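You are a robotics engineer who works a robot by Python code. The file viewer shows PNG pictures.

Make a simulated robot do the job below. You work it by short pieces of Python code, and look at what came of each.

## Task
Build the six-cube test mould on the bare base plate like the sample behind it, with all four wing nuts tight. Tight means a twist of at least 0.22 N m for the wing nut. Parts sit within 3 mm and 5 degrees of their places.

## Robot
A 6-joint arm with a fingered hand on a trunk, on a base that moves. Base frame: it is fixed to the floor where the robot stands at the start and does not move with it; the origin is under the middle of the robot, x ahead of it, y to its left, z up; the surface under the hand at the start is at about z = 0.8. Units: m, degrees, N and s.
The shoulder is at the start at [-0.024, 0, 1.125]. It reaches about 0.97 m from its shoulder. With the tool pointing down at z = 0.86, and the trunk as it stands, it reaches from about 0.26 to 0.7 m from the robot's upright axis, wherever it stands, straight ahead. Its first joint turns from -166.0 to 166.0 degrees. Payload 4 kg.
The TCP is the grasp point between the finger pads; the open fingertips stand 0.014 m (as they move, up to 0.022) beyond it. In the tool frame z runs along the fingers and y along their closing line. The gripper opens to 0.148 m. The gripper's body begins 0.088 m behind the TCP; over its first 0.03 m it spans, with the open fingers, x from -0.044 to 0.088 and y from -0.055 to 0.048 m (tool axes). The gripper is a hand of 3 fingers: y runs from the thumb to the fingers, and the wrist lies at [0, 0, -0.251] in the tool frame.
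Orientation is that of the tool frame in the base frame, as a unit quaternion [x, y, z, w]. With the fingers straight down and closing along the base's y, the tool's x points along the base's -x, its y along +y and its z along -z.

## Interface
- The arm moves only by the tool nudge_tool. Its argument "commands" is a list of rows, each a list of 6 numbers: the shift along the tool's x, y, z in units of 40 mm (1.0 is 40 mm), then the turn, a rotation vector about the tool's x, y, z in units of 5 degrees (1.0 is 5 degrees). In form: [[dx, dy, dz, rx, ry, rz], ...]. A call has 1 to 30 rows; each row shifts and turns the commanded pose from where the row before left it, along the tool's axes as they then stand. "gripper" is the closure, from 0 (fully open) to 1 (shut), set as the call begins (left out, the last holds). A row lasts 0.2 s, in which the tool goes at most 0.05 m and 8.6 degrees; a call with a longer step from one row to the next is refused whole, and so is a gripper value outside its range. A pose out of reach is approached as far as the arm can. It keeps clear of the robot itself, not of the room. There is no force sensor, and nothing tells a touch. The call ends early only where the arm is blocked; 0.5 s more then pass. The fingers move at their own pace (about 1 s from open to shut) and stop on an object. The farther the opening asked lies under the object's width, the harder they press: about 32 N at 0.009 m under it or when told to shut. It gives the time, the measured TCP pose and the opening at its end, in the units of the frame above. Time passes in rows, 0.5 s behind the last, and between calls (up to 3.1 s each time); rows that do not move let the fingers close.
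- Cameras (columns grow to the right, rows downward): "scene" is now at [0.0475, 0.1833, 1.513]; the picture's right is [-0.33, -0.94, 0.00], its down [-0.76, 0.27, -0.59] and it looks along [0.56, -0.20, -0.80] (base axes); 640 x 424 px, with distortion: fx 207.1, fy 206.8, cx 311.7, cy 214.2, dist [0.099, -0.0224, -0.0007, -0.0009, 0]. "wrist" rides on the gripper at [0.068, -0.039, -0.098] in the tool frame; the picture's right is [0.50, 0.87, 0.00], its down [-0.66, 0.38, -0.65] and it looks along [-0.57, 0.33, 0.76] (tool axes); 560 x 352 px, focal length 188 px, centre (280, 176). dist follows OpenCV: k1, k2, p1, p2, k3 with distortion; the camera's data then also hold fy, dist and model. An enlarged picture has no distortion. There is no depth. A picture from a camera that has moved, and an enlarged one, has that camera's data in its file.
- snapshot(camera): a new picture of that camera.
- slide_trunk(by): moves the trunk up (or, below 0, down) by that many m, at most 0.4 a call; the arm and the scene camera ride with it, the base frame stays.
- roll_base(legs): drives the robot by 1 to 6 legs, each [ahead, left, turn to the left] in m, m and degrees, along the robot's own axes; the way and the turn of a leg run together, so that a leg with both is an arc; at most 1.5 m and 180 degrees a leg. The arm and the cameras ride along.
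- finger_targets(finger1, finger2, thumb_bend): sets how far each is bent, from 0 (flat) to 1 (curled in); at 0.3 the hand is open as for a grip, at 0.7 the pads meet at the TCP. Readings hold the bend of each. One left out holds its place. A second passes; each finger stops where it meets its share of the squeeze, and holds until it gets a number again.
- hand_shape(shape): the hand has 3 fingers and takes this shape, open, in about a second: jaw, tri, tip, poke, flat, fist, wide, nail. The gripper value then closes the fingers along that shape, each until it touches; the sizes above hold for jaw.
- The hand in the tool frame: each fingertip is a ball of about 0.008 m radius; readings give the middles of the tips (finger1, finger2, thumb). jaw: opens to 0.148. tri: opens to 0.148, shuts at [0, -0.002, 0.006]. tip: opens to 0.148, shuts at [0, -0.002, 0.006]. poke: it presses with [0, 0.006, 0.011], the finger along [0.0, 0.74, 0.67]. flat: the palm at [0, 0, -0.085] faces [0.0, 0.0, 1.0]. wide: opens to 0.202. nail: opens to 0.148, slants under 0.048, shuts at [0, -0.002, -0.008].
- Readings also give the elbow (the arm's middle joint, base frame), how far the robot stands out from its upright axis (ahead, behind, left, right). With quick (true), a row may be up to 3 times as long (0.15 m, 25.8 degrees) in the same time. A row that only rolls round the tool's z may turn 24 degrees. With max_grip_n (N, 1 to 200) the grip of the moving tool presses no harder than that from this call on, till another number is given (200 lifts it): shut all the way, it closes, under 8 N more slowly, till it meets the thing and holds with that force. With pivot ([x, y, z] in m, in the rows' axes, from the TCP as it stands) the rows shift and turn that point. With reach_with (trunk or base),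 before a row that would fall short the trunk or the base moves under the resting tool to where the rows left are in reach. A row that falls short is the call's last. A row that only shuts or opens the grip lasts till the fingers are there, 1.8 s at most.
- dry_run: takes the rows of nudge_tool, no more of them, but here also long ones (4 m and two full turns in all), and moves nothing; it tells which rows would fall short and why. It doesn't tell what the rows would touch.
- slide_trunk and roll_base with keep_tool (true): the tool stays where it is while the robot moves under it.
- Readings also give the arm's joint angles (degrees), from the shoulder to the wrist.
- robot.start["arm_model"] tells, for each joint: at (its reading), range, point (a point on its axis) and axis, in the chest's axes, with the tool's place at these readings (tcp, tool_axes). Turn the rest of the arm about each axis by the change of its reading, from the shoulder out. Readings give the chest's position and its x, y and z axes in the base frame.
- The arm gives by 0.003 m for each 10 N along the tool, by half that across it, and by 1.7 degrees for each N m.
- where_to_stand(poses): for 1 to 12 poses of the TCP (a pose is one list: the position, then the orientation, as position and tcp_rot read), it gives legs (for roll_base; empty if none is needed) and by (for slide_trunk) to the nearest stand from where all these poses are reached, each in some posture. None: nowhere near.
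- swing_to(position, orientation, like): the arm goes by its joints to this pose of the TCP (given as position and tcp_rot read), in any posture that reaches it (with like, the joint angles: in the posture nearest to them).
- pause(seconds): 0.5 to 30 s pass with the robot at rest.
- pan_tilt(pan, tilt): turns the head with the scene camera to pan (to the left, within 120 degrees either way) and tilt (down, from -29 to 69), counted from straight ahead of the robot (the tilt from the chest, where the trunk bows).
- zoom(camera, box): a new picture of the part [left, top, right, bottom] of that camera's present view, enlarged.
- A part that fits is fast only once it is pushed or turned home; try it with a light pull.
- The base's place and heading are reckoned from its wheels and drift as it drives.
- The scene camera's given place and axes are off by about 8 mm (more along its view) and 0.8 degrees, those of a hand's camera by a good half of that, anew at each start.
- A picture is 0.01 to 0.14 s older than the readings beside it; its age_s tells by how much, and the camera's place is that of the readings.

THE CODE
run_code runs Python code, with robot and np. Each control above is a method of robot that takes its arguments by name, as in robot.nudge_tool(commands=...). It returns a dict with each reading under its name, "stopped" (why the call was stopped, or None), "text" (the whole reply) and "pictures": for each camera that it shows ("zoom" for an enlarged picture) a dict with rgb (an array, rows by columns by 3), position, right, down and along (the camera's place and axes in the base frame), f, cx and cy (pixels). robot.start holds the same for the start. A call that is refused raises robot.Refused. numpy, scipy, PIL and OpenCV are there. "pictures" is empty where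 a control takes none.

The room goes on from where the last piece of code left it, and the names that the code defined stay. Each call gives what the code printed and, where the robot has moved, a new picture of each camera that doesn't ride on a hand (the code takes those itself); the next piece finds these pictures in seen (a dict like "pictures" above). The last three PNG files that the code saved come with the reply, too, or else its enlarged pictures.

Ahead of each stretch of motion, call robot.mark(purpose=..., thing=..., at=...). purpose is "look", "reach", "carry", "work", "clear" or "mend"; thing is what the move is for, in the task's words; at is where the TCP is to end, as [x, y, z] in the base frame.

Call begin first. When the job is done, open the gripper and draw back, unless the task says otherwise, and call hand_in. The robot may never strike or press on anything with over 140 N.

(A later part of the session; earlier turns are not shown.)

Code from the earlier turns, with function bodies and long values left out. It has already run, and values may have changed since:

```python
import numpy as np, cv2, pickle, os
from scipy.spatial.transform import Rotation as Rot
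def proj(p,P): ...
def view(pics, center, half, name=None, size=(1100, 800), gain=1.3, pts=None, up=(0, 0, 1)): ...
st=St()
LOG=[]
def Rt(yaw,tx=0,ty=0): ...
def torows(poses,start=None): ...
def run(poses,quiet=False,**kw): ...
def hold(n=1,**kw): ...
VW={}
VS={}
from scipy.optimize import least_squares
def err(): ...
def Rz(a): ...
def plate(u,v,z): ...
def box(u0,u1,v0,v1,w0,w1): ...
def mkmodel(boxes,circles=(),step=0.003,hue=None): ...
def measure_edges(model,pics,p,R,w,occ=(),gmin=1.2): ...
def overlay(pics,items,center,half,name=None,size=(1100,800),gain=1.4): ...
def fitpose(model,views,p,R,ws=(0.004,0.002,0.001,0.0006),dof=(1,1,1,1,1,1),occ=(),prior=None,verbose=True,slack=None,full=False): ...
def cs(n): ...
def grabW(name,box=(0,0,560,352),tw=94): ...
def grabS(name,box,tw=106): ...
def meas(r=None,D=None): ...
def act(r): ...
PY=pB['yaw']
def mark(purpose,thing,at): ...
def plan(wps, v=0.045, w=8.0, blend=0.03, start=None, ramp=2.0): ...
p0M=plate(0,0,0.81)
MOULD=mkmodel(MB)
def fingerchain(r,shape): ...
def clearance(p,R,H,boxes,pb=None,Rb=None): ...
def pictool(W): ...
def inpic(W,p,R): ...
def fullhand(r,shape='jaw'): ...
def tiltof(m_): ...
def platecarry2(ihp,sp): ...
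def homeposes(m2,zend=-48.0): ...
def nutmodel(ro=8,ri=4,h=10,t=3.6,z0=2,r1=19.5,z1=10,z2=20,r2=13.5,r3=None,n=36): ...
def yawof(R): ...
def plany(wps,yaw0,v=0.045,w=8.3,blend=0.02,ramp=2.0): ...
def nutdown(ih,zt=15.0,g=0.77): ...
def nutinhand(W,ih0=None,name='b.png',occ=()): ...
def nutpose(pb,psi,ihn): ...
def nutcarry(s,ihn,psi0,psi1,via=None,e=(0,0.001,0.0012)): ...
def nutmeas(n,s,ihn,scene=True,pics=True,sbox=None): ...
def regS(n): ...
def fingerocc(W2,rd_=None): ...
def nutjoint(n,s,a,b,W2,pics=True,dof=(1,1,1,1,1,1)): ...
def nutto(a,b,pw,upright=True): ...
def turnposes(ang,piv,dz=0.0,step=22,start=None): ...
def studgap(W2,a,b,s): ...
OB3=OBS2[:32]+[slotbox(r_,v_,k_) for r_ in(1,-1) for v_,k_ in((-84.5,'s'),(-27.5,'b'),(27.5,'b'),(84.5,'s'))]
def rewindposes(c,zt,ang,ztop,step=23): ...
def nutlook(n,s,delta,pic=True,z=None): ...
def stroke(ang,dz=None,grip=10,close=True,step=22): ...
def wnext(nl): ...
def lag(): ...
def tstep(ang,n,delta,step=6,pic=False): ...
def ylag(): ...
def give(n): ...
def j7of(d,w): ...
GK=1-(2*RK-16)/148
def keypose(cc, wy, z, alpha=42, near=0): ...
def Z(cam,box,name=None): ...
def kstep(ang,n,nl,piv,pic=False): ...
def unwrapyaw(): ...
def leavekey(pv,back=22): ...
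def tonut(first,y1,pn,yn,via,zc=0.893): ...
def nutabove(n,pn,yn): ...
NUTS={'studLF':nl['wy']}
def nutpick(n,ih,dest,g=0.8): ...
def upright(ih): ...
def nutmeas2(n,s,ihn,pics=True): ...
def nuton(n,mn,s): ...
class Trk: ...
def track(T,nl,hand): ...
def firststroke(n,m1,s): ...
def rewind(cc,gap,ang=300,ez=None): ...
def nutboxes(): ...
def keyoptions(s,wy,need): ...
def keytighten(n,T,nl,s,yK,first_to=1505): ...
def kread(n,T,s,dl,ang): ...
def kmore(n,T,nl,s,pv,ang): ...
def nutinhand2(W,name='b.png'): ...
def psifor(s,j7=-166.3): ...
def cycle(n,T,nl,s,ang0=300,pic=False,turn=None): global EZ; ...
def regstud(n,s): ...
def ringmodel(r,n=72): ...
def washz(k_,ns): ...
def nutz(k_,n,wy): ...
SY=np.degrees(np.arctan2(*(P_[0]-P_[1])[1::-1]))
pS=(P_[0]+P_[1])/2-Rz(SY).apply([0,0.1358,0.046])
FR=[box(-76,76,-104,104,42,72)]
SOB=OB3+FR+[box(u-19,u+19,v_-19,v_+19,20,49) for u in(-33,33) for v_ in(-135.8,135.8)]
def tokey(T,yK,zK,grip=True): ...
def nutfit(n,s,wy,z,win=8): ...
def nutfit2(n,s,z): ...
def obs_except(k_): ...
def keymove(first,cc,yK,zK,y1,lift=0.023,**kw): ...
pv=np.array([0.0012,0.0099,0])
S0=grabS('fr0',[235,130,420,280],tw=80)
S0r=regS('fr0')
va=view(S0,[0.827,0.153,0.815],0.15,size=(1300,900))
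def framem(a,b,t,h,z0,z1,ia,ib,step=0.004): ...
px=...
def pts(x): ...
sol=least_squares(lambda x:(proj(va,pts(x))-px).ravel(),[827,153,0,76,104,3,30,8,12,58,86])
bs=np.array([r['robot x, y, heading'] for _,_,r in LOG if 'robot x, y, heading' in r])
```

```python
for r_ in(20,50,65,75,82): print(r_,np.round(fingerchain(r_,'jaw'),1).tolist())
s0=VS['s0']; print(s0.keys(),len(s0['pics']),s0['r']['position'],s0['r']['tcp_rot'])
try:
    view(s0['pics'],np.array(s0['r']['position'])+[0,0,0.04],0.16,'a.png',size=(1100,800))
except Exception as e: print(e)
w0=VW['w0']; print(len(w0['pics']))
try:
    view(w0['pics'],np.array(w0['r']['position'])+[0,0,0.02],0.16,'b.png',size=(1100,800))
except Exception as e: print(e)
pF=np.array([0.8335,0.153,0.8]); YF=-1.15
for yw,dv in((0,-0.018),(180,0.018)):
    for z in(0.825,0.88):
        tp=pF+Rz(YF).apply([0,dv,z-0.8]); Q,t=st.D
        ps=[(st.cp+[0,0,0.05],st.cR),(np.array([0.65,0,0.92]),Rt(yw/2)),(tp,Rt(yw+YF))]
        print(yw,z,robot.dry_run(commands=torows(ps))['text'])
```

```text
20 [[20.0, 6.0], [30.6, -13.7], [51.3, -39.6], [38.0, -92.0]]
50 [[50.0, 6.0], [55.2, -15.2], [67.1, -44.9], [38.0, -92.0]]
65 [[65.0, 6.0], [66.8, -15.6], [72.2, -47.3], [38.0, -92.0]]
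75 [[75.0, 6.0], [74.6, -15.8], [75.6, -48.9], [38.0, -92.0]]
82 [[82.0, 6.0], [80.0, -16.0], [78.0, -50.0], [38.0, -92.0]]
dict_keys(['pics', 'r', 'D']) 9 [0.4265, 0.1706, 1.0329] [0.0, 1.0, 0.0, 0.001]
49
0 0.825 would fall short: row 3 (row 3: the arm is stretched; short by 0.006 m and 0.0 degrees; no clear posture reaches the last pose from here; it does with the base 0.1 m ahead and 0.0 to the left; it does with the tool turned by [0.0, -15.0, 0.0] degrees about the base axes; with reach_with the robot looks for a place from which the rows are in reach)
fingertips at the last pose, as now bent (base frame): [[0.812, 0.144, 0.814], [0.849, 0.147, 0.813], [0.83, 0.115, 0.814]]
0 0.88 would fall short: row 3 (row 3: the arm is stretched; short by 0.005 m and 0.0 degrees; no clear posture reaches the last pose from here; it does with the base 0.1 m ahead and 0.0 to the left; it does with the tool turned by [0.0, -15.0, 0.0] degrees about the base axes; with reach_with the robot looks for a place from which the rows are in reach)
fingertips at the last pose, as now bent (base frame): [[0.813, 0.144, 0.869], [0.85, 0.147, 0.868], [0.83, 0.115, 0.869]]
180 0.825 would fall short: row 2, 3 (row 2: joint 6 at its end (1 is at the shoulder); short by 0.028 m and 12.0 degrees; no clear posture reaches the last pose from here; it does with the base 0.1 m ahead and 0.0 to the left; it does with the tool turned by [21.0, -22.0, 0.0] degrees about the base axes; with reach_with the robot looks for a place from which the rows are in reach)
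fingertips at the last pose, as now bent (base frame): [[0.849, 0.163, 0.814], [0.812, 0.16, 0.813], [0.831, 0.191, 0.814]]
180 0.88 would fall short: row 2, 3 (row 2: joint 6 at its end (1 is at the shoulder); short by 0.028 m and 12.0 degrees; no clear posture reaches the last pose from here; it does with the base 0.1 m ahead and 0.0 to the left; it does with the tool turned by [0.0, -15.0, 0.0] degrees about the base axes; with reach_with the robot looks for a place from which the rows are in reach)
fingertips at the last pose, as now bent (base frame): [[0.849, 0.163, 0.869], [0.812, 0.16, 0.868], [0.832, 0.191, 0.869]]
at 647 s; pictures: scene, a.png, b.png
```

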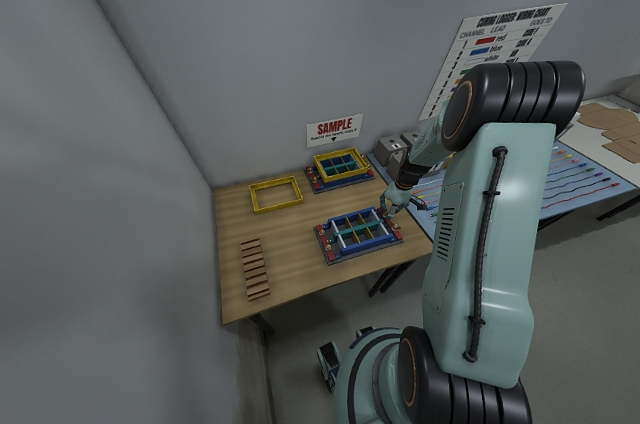

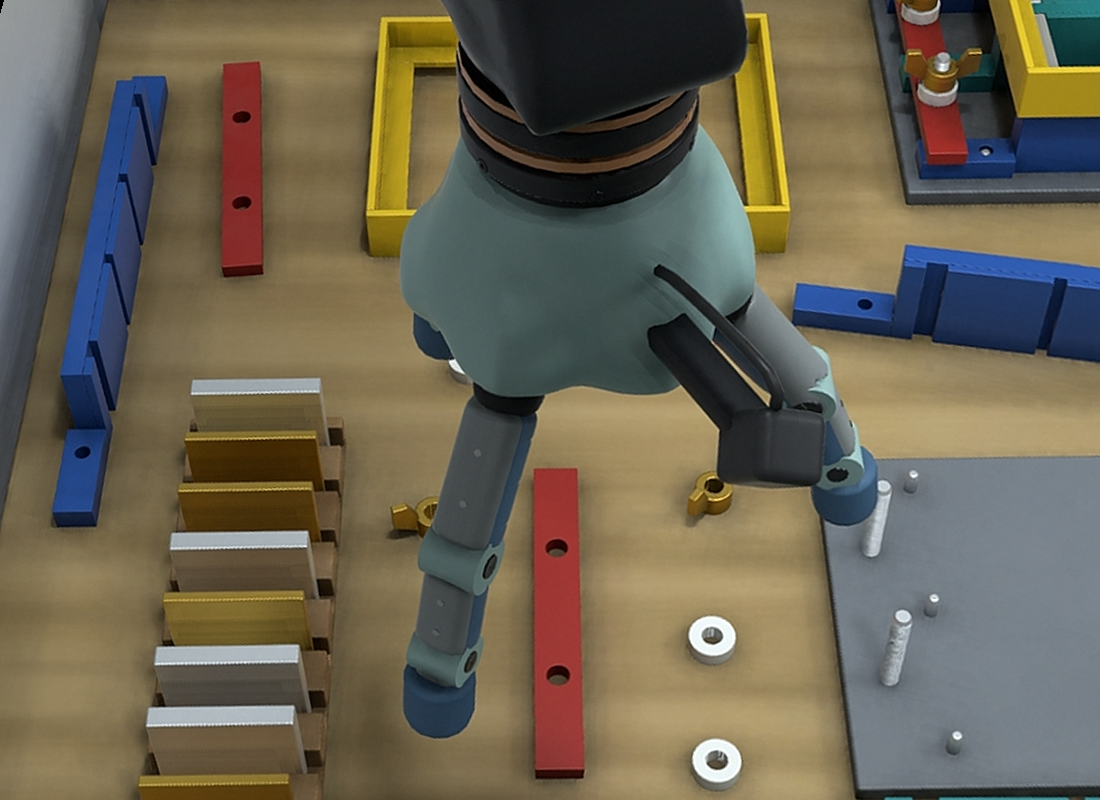

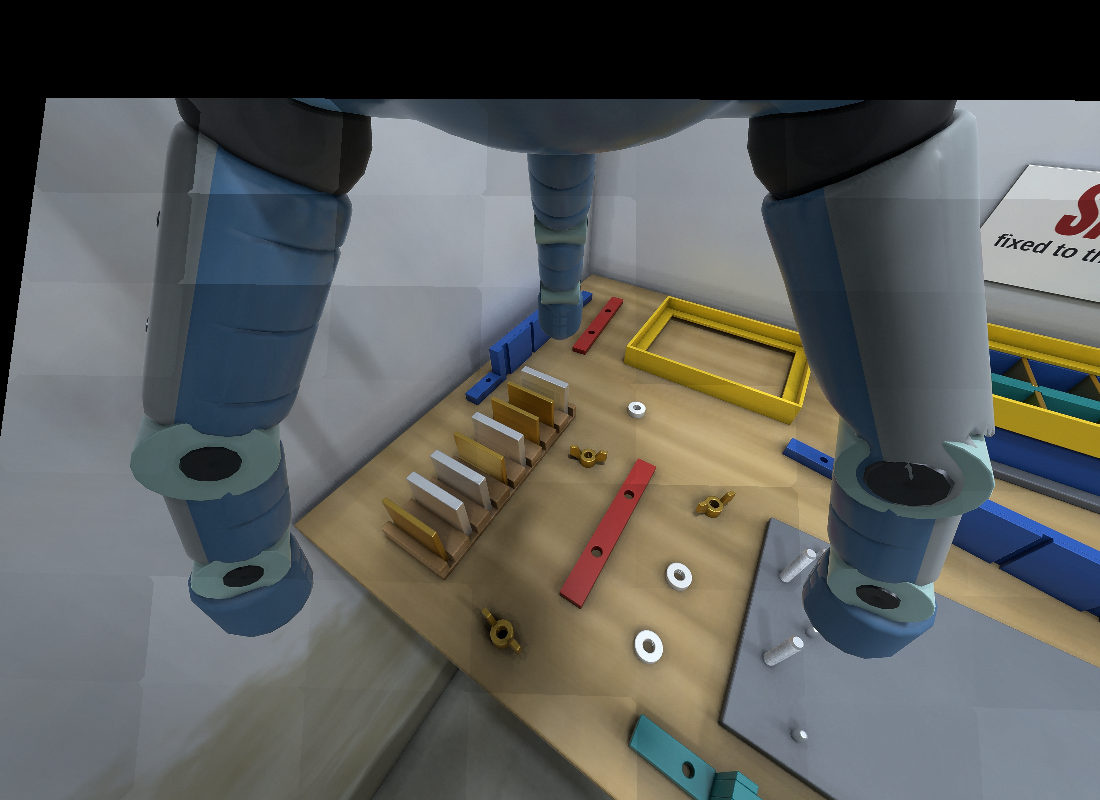

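```python
first,y1=leavekey(pv,back=24)
pL=first[-1][0]+[0.006,0.02,0.022]
first+= [(first[-1][0]+[0.002,0.006,0.014],Rt(y1)),(pL,Rt(y1-2))]
mark('clear','wing nut',pL); run(first,gripper=GK)
Sa=grabS('fr1',[235,130,420,280],tw=80); fa=fitpose(MOULD,[Sa],p0M,Rz(PY),ws=(0.0015,0.001,0.0006),dof=(1,1,0,0,0,1))
e0,eR0=err()
mark('reach','frame',pL+[0.05,0,0]); act(robot.roll_base(legs=[[0.05,0,0]]))
Sb=grabS('fr2',[225,140,440,305],tw=80); fb=fitpose(MOULD,[Sb],p0M,Rz(PY),ws=(0.004,0.0025,0.0015,0.001,0.0006),dof=(1,1,0,0,0,1))
overlay(Sb,[(MOULD,*fb)],p0M+[0,0,0.03],0.18,'a.png',size=(1300,900));
```

```text
t 648.9 stop=None pos [ 0.5693 -0.2262  0.9007] yaw 12.49 zax [-0.0035 -0.0044 -1.    ] open 0.0235
   meas-cmd mm [-0.3  2.8 -1.6] deg [-0.25  0.2  -0.01] bend [0.63, 0.64, 0.63] tips [[0.0158, 0.0121, 0.006], [-0.0168, 0.0089, 0.0055], [-0.0001, -0.0204, 0.0052]]
   q [28.7, 32.5, 0.0, 100.9, 5.3, 40.0, -135.1] chest [0.0847, 0.0211, 1.1295] base [0.1378, 0.0193, 0.0]
fit pos [ 527.2  -101.59  810.  ] rpy [ 0.    0.   -0.83] ['1245 pts med 0.21'] sd [0.03 0.05 0.02] off []
t 650.4 stop=None pos [ 0.6183 -0.2255  0.9004] yaw 12.49 zax [-0.0038 -0.0024 -1.    ] open 0.0243
   meas-cmd mm [48.7  3.5 -1.9] deg [-0.14  0.22 -0.01] bend [0.64, 0.64, 0.63] tips [[0.0165, 0.0092, 0.0059], [-0.0174, 0.0098, 0.006], [-0.0001, -0.0204, 0.0052]]
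   q [28.7, 32.6, 0.0, 100.8, 5.4, 40.1, -135.2] chest [0.1318, 0.0204, 1.1288] base [0.1876, 0.0199, -0.4]
fit pos [ 526.46 -101.1   810.  ] rpy [ 0.    0.   -0.88] ['1230 pts med 0.21'] sd [0.03 0.05 0.02] off []
at 650 s; pictures: scene, a.png
```

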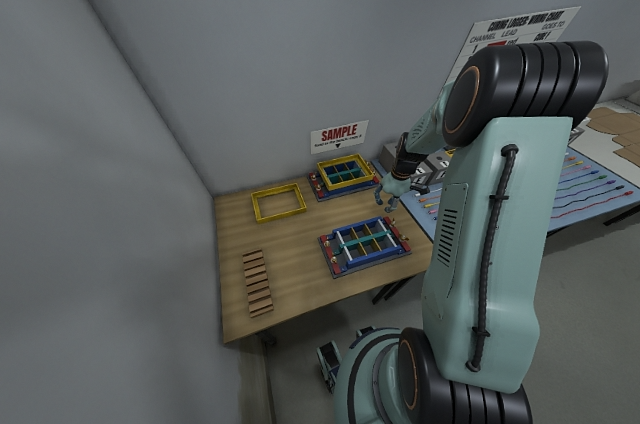

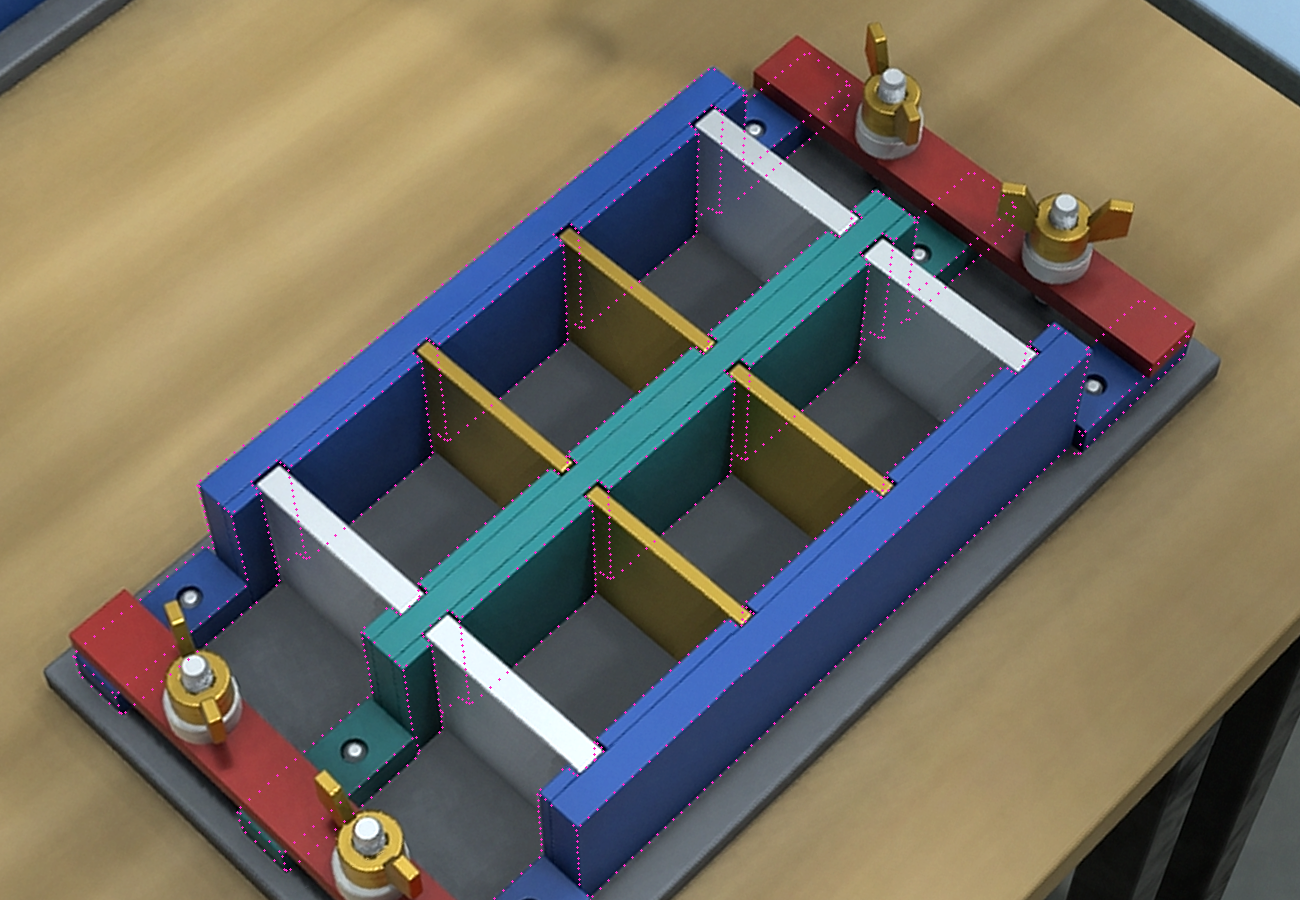

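```python
print(st.r['chest axes'],LOG[-2][2]['chest axes'],st.r['tcp_rot'],LOG[-2][2]['tcp_rot'])
dsh=np.r_[(fa[0]-fb[0])[:2],0]; st.D=(st.D[0],st.D[1]+dsh); VS['fr2']['D']=st.D
st.cp=meas()[0]-e0; st.cR=eR0.inv()*meas()[1]; print(st.cp,yawof(st.cR),dsh)
Sb=cs('fr2')
def fitdims(mk,x0,free,views,p,R,dof=(1,1,0,0,0,1),ws=(0.002,0.001,0.0007),occ=()):
    """pose and sizes together; the edge points are carried along with the sizes"""
    x0=np.array(x0,float); dof=np.array(dof,bool); nd=dof.sum()
    for w in ws:
        M=mk(x0); E=[measure_edges(M,v,p,R,w,occ) for v in views]
        a,b,t,h,z0,z1,ia,ib=x0; X=M['X']*1e3; J=np.zeros((len(X),3,8)); n_=lambda A,v:np.abs(np.abs(A)-v)<0.02
        su,sv=np.sign(X[:,0]),np.sign(X[:,1])
        J[:,0,0]=su*(n_(X[:,0],a)|n_(X[:,0],a-t)); J[:,1,1]=sv*(n_(X[:,1],b)|n_(X[:,1],b-t)); J[:,0,2]=-su*n_(X[:,0],a-t); J[:,1,2]=-sv*n_(X[:,1],b-t)
        J[:,2,3]=n_(X[:,2],h); J[:,2,4]=n_(X[:,2],z0); J[:,2,5]=n_(X[:,2],z1); J[:,0,6]=su*n_(X[:,0],ia); J[:,1,7]=sv*n_(X[:,1],ib)
        def app(x):
            f=np.zeros(6); f[dof]=x[:nd]; d=np.zeros(8); d[free]=x[nd:]; return p+f[:3]/1e3,Rot.from_rotvec(np.radians(f[3:]))*R,d
        def res(x):
            pp,RR,d=app(x); XX=(X+J@d)/1e3
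            r=np.concatenate([((pp+RR.apply(XX[i])-Y)*n).sum(1)/np.maximum(sg,w/6) for i,n,Y,sg in E]); return np.r_[np.sign(r)*np.sqrt(np.log1p(r**2))*0.4,d[free]/2]
        s_=least_squares(res,np.zeros(nd+len(free))); p,R,d=app(s_.x); x0=x0+d
    print('pos',np.round(p*1e3,2),'rpy',np.round(R.as_euler('xyz',degrees=True),2),'dims',np.round(x0,2),'sd',np.round(np.sqrt(np.diag(np.linalg.pinv(s_.jac.T@s_.jac))),2),[len(e[0]) for e in E]); return p,R,x0
FD=[76.3,104.4,3.6,29,8,11.2,59.5,86.9]
for vw in(S0r,Sb):
    pF,RF_,FD1=fitdims(lambda x:framem(*x),FD,list(range(8)),[vw],np.array([0.8335,0.153,0.8]),Rz(-1.15),ws=(0.003,0.002,0.001,0.0008))
overlay(Sb,[(framem(*FD1),pF,RF_)],pF+[0,0,0.015],0.14,'a.png',size=(1300,900));
pS2,RS2,FD2=fitdims(lambda x:framem(*x),FD1,[],[Sb],np.r_[pS[:2],0.852],Rz(SY),dof=(1,1,1,0,0,1),ws=(0.003,0.002,0.001,0.0008))
overlay(Sb,[(framem(*FD1),pS2,RS2)],pS2+[0,0,0.015],0.14,'b.png',size=(1300,900));
```

```text
[[0.9913, -0.0036, -0.1318], [0.0036, 1.0, 0.0], [0.1318, -0.0005, 0.9913]] [[0.9912, -0.0036, -0.1323], [0.0036, 1.0, -0.0003], [0.1323, -0.0002, 0.9912]] [-0.107, 0.994, -0.001, -0.002] [-0.107, 0.994, -0.002, -0.002]
[ 0.61932107 -0.22871588  0.90203852] 12.500217099473813 [ 0.00073434 -0.00048702  0.        ]
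pos [833.03 153.04 800.  ] rpy [ 0.    0.   -1.12] dims [ 76.65 104.6    3.77  29.52   9.36   9.43  58.93  87.07] sd [0.13 0.05 0.03 0.07 0.06 0.07 0.15 2.   2.   2.   2.  ] [443]
pos [832.77 153.36 800.  ] rpy [ 0.    0.   -1.13] dims [ 76.61 104.58   3.75  29.45  10.02  10.14  58.29  86.93] sd [0.13 0.05 0.03 0.07 0.06 0.07 0.16 2.   2.   2.   2.  ] [443]
pos [ 869.07 -171.15  852.  ] rpy [ 0.   0.  -0.8] dims [ 76.61 104.58   3.75  29.45  10.02  10.14  58.29  86.93] sd [0.23 0.14 0.24 0.04] [485]
at 650 s; pictures: a.png, b.png
```

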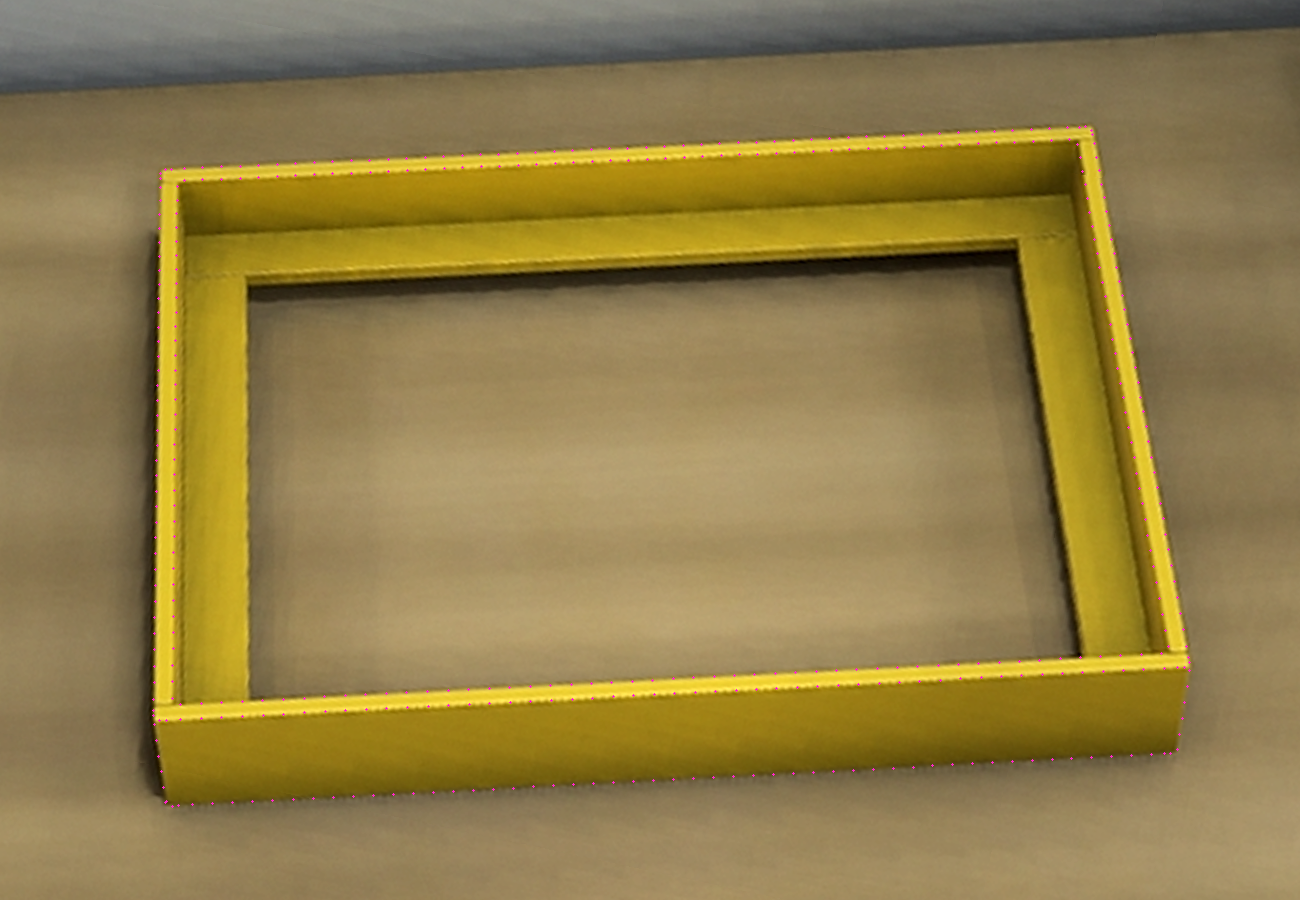

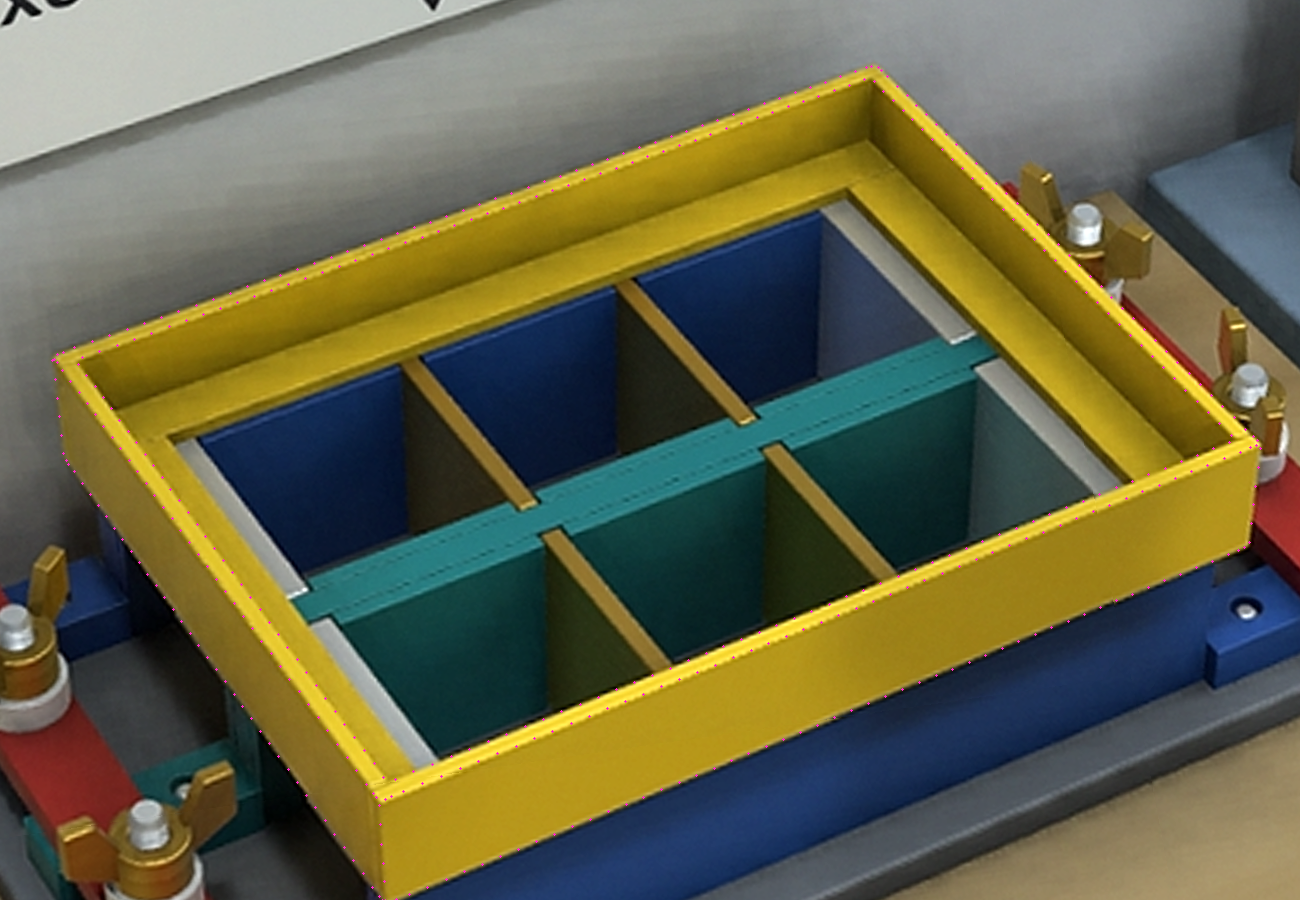

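```python
pF=np.array([0.8329,0.1533,0.8]); YF=-1.13; FD=[76.55,104.55,3.7,29.5,8,11.2,59.5,86.9]
pG=pF+Rz(YF).apply([0,-0.0183,0.0265])
ps=plan([(np.array([0.70,-0.03,0.915]),Rt(4)),(pG+[-0.012,-0.015,0.07],Rt(YF)),(pG+[0,0,0.029],Rt(YF),0.025)],v=0.045,blend=0.04)
print(robot.dry_run(commands=torows(ps))['text'])
H=fullhand(66); print('sample clearance',min(clearance(p,R,H,SOB,pS,Rz(SY))[0] for p,R in ps),'mould',min(clearance(p,R,H,OB3+nutboxes())[0] for p,R in ps))
mark('reach','frame',pG); run(ps,gripper=0.216)
Wf=grabW('wfr3'); Sc=grabS('fr3',[235,160,330,240],tw=80)
pf_,Rf_,FDw=fitdims(lambda x:framem(*x),FD,[],[Wf],pF,Rz(YF),dof=(1,1,1,1,1,1),ws=(0.003,0.002,0.001,0.0007),occ=fingerocc(Wf))
overlay(Wf,[(framem(*FD),pf_,Rf_)],st.cp+[0,0,-0.02],0.19,'a.png',size=(1400,1000));
view(Sc,pF+[0,0,0.03],0.14,'b.png',size=(1200,900)); print(np.round(inpic(Wf,pf_,Rf_)[0]*1e3,2))
```

```text
every row is in reach
fingertips at the last pose, as now bent (base frame): [[0.814, 0.146, 0.845], [0.848, 0.145, 0.845], [0.83, 0.115, 0.845]]
sample clearance 48.1 mould 30.4
t 653.4 stop=None pos [0.8334 0.1368 0.8502] yaw -0.95 zax [-0.004 -0.002 -1.   ] open 0.1154
   meas-cmd mm [ 0.9  1.8 -5.3] deg [-0.11  0.23  0.18] bend [0.39, 0.39, 0.39] tips [[0.0572, 0.033, 0.0056], [-0.0571, 0.033, 0.0066], [-0.0006, -0.0661, 0.0064]]
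   q [-10.1, 59.5, 0.0, 52.4, -1.6, 60.9, -78.2] chest [0.1323, 0.0197, 1.1293] base [0.1879, 0.0199, -0.4]
pos [832.   154.6  799.63] rpy [-0.17 -0.12 -1.21] dims [ 76.55 104.55   3.7   29.5    8.    11.2   59.5   86.9 ] sd [0.04 0.05 0.08 0.05 0.07 0.04] [459]
[ 1.04 18.67 50.49]
at 653 s; pictures: scene, a.png, b.png
```

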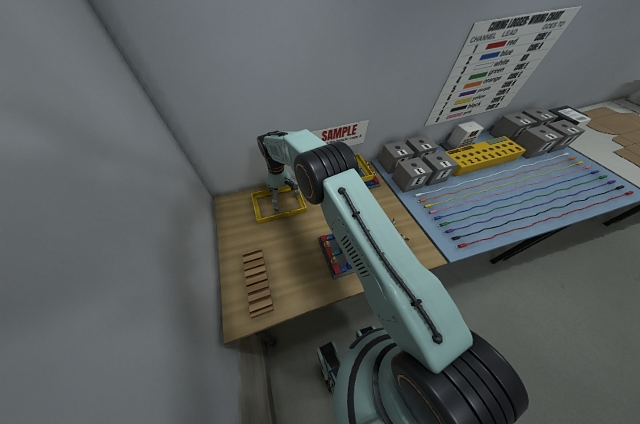

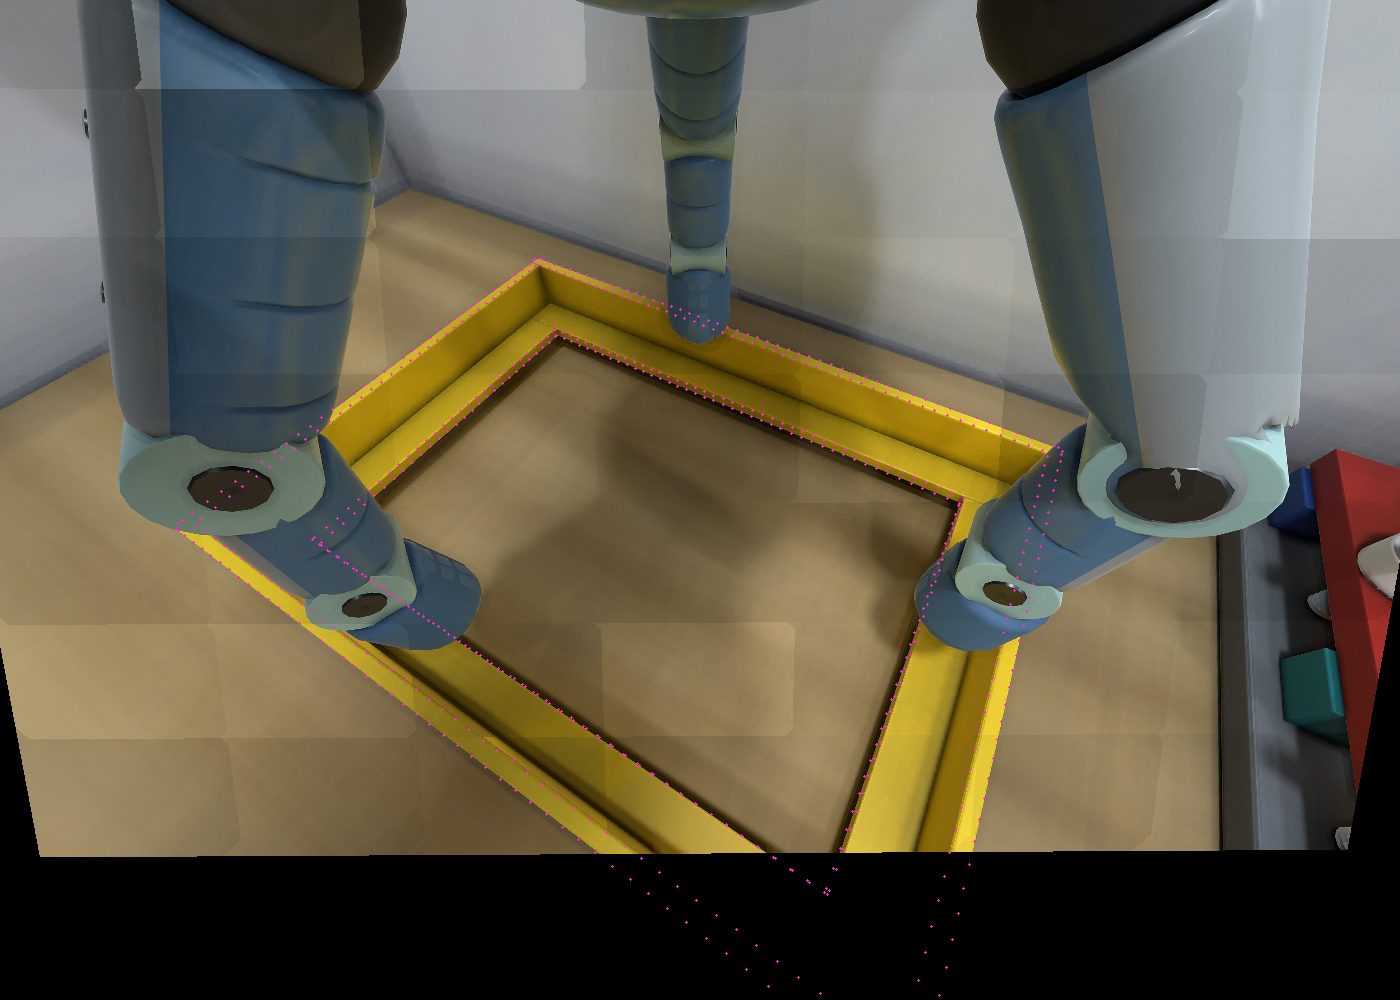

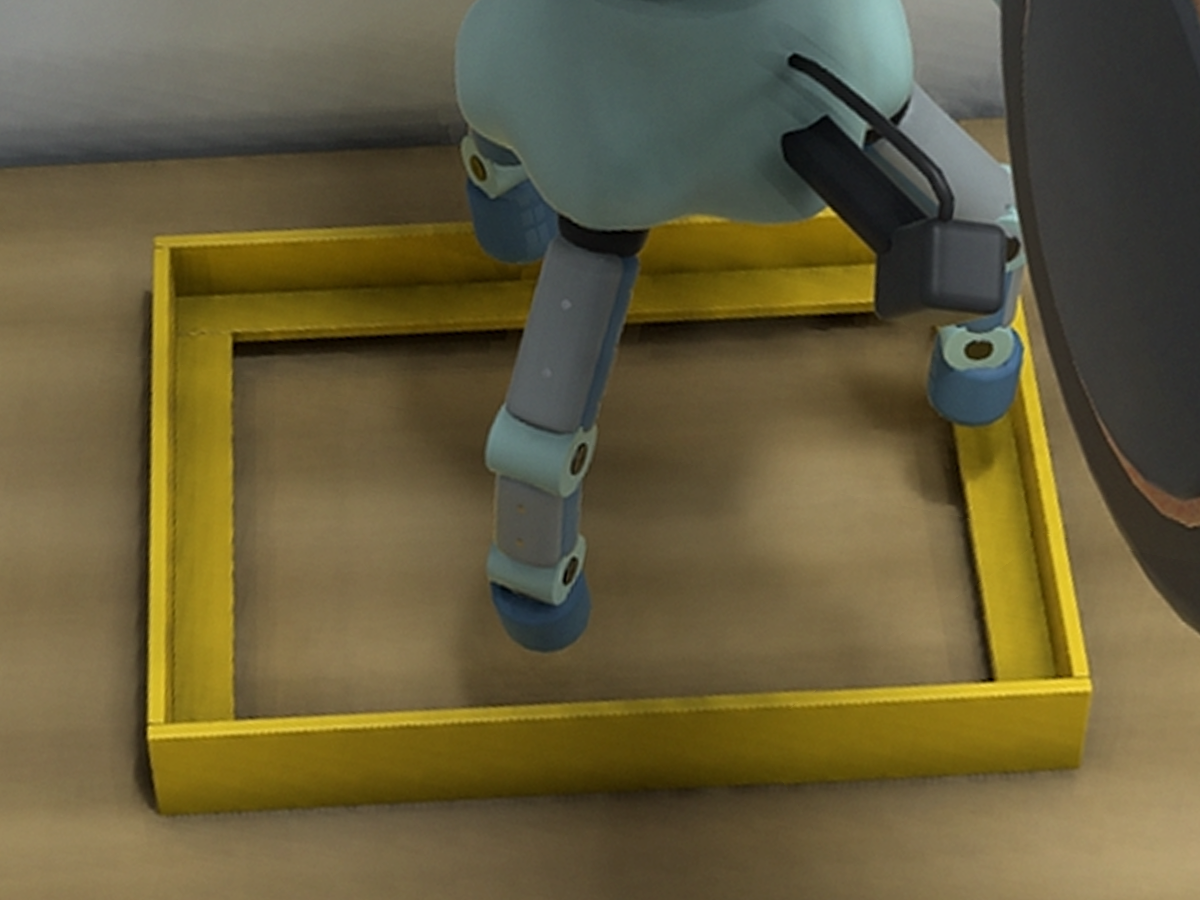

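```python
pf_,Rf_,FDw=fitdims(lambda x:framem(*x),FD,[2,3,4,5,6,7],[Wf],pf_,Rf_,dof=(1,1,1,1,1,1),ws=(0.001,0.0007,0.0005),occ=fingerocc(Wf))
ihF=inpic(Wf,pf_,Rf_); print(np.round(ihF[0]*1e3,2), np.round((ihF[1]*Rt(0)).as_euler('xyz',degrees=True),2))
dt=ihF[0]-np.array([0,0.0183,FDw[5]/1e3+0.014+0.0012]); print('move in tool',np.round(dt*1e3,2))
pg=st.cp+st.cR.apply(dt); p0=st.cp.copy()
mark('reach','frame',pg); run([(p0+(pg-p0)*f,st.cR) for f in(0.25,0.6,0.88,1)])
Wg=grabW('wfr4'); pg_,Rg_=fitpose(framem(*FDw),[Wg],pf_,Rf_,ws=(0.003,0.002,0.001,0.0007),occ=fingerocc(Wg)); print('in tool',np.round(inpic(Wg,pg_,Rg_)[0]*1e3,2))
overlay(Wg,[(framem(*FDw),pg_,Rg_)],st.cp+[0,0,-0.01],0.17,'a.png',size=(1400,1000));
```

```text
pos [832.2  154.52 799.59] rpy [-0.04 -0.11 -1.09] dims [ 76.55 104.55   3.65  29.28   7.93  11.49  59.84  86.88] sd [0.05 0.06 1.16 0.05 0.07 0.04 0.07 1.16 1.16 1.16 0.07 0.09] [456]
[ 0.84 18.59 50.52] [-0.16 -0.35  0.13]
move in tool [ 0.84  0.29 23.83]
t 654.4 stop=None pos [0.832  0.1375 0.8277] yaw -0.95 zax [-0.004 -0.002 -1.   ] open 0.1153
   meas-cmd mm [ 0.3  2.2 -4. ] deg [-0.11  0.23  0.18] bend [0.39, 0.39, 0.39] tips [[0.0572, 0.033, 0.0056], [-0.0571, 0.033, 0.0066], [-0.0006, -0.0661, 0.0064]]
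   q [-10.1, 61.5, 0.0, 52.4, -1.6, 58.9, -78.2] chest [0.1323, 0.0197, 1.1293] base [0.1879, 0.0199, -0.4]
fit pos [833.87 155.28 800.09] rpy [ 0.03 -0.05 -1.17] ['441 pts med 0.05'] sd [0.03 0.05 0.06 0.04 0.05 0.03] off []
in tool [ 0.04 18.8  26.95]
at 654 s; pictures: scene, a.png
```

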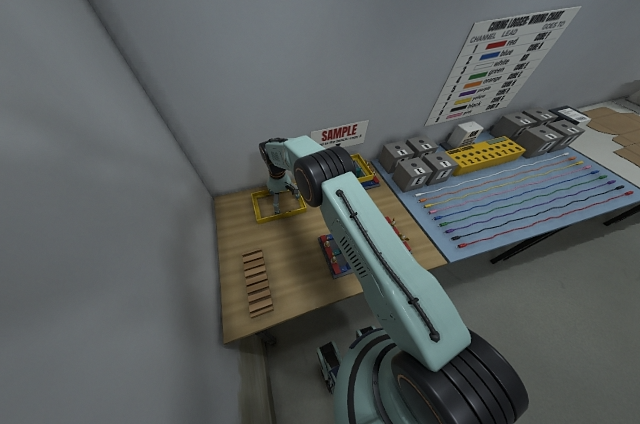

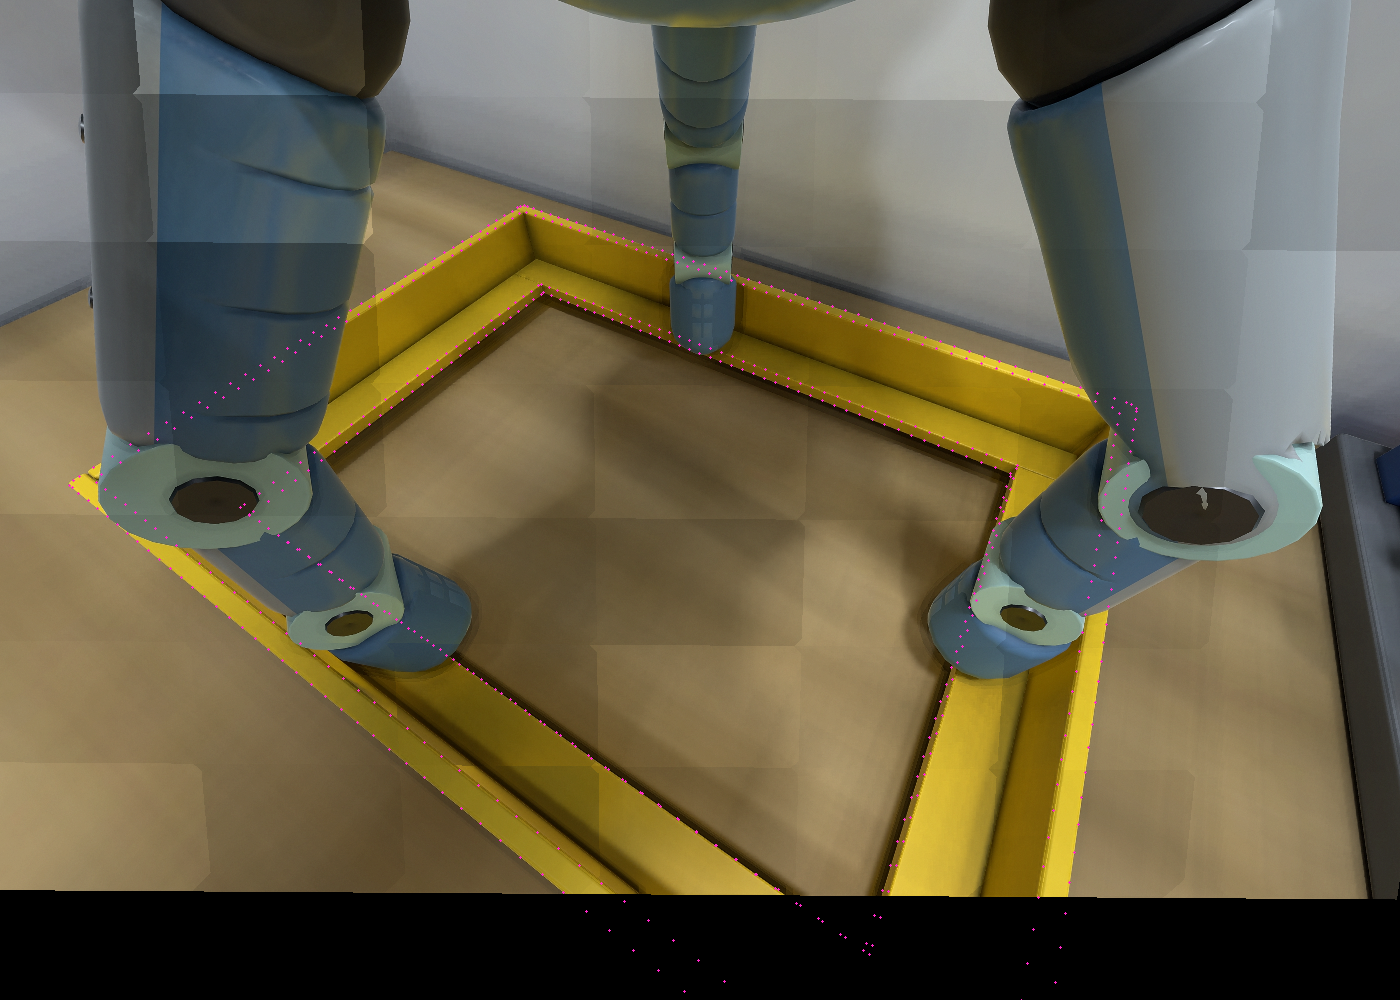

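```python
mark('reach','frame',st.cp); hold(2,gripper=0.04,max_grip_n=40)
FM=framem(*FDw)
Wg=grabW('wfr5'); pg_,Rg_=fitpose(FM,[Wg],pg_,Rg_,ws=(0.003,0.002,0.001,0.0007),occ=fingerocc(Wg)); ihF=inpic(Wg,pg_,Rg_); print('in tool',np.round(ihF[0]*1e3,2),np.round((ihF[1]*Rt(0)).as_euler('xyz',degrees=True),2))
overlay(Wg,[(FM,pg_,Rg_)],st.cp+[0,0,-0.01],0.17,'a.png',size=(1400,1000)); print(st.r['text'][:400])
Sc=grabS('fr5',[235,160,330,240],tw=80); view(Sc,pF+[0,0,0.03],0.14,'b.png',size=(1200,900));
```

```text
t 655.9 stop=None pos [0.8319 0.1379 0.8278] yaw -0.95 zax [-0.004  0.    -1.   ] open 0.1386
   meas-cmd mm [ 0.2  2.6 -3.9] deg [0.   0.23 0.18] bend [0.34, 0.34, 0.33] tips [[0.0636, 0.0379, 0.0067], [-0.0643, 0.0388, 0.0069], [0.0001, -0.0768, 0.0066]]
   q [-10.0, 61.4, 0.0, 52.4, -1.5, 58.8, -78.3] chest [0.1323, 0.0198, 1.1293] base [0.1879, 0.0199, -0.4]
fit pos [834.88 153.06 800.02] rpy [ 0.05 -0.08 -1.21] ['464 pts med 0.05'] sd [0.04 0.05 0.06 0.04 0.06 0.03] off []
in tool [-1.03 16.18 27.1 ] [-0.06 -0.3   0.15]
time_s: 655.9
position: [0.8297, 0.1366, 0.8278]
tcp_rot: [0.01, 1.0, 0.0, -0.002]
opening: 0.1386
shape: jaw
bend: [0.34, 0.34, 0.33]
fingertips: [[0.0636, 0.0379, 0.0067], [-0.0643, 0.0388, 0.0069], [0.0001, -0.0768, 0.0066]]
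joint angles: [-10.0, 61.4, 0.0, 52.4, -1.5, 58.8, -78.3]
elbow: [0.5217, 0.0804, 1.2241]
joints allow a turn about the tool's z of: [250.0, -90.0]
trunk travel left (down,
at 656 s; pictures: scene, a.png, b.png
```

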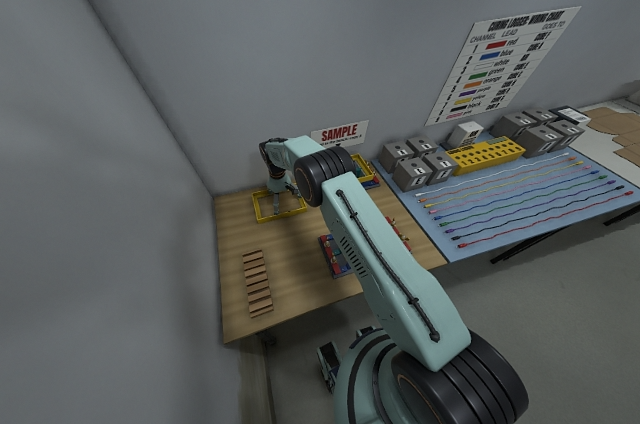

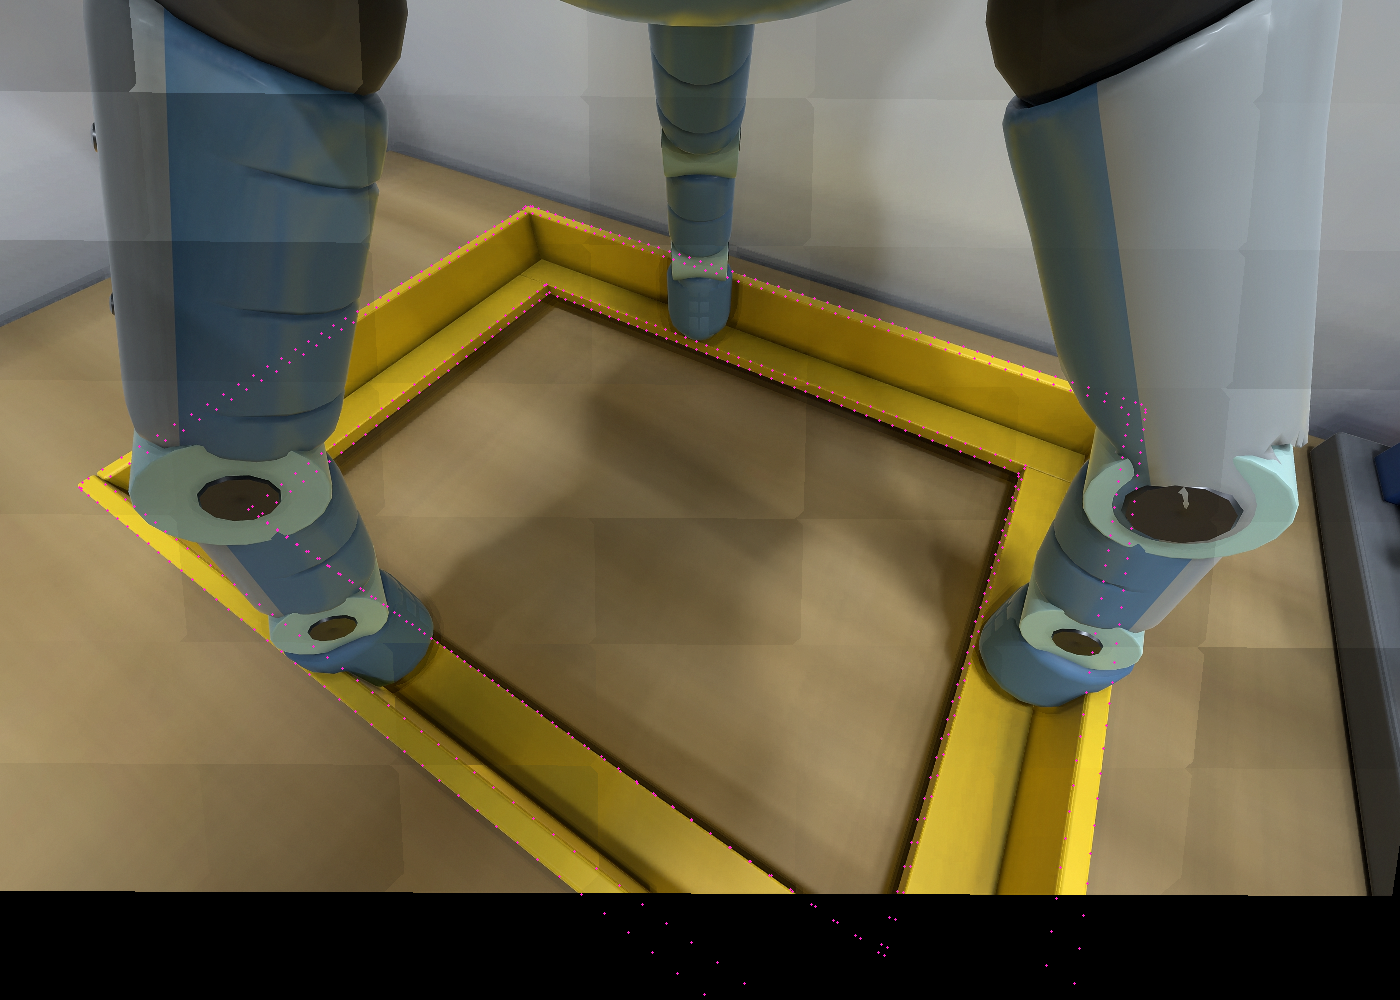

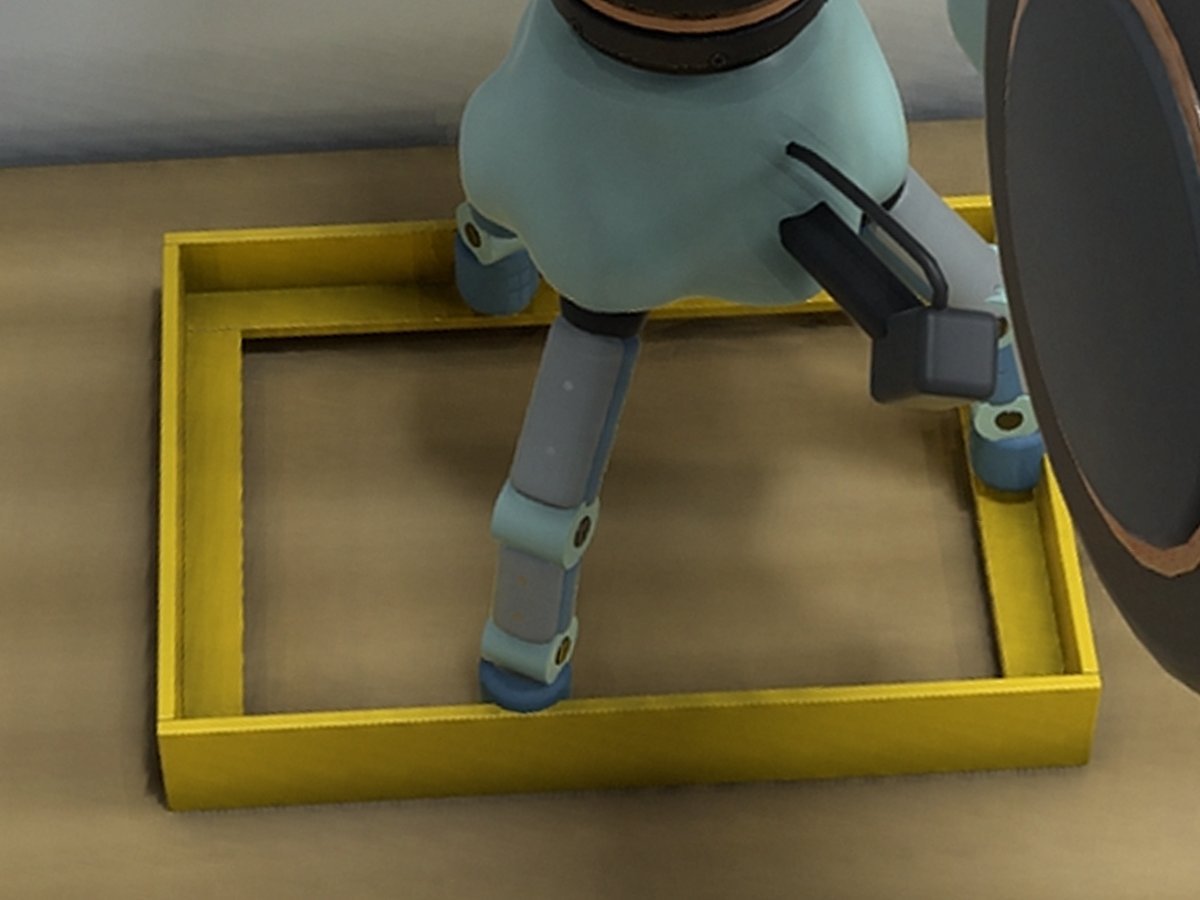

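```python
pM_=plate(-0.25,0.25,0) if False else p0M+Rz(PY).apply([-0.00025,0.00025,0])
mark('carry','frame',np.r_[pM_[0],pM_[1]-0.016,0.879]); p0=st.cp.copy()
run([(p0+[0,0,z],st.cR) for z in(0.003,0.008,0.014)])
def frameinhand(n,ih,pic=True):
    W=grabW(n); pt_,Rt_=pictool(W)
    p,R=fitpose(FM,[W],pt_+Rt_.apply(ih[0]),Rt_*ih[1],ws=(0.004,0.003,0.002,0.001,0.0007),occ=fingerocc(W)); ih2=inpic(W,p,R)
    print('in tool',np.round(ih2[0]*1e3,2),np.round((ih2[1]*Rt(0)).as_euler('xyz',degrees=True),2))
    if pic: overlay(W,[(FM,p,R)],st.cp+[0,0,-0.01],0.17,'a.png',size=(1400,1000))
    return ih2,W
ihF,Wg=frameinhand('wfr6',ihF)
```

```text
t 657.1 stop=None pos [0.832  0.1377 0.8403] yaw -0.95 zax [-0.004 -0.002 -1.   ] open 0.1394
   meas-cmd mm [ 0.3  2.4 -5.4] deg [-0.11  0.23  0.18] bend [0.34, 0.34, 0.32] tips [[0.0636, 0.0379, 0.0067], [-0.0641, 0.0388, 0.0072], [-0.0006, -0.0765, 0.0079]]
   q [-10.1, 60.2, 0.0, 52.7, -1.7, 59.9, -78.1] chest [0.1325, 0.0197, 1.1293] base [0.1879, 0.0199, -0.4]
fit pos [833.67 153.46 812.69] rpy [-0.01 -0.12 -0.89] ['463 pts med 0.05'] sd [0.04 0.05 0.06 0.04 0.06 0.03] off []
in tool [-0.64 16.49 27.15] [-0.24 -0.3  -0.07]
at 657 s; pictures: scene, a.png
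```

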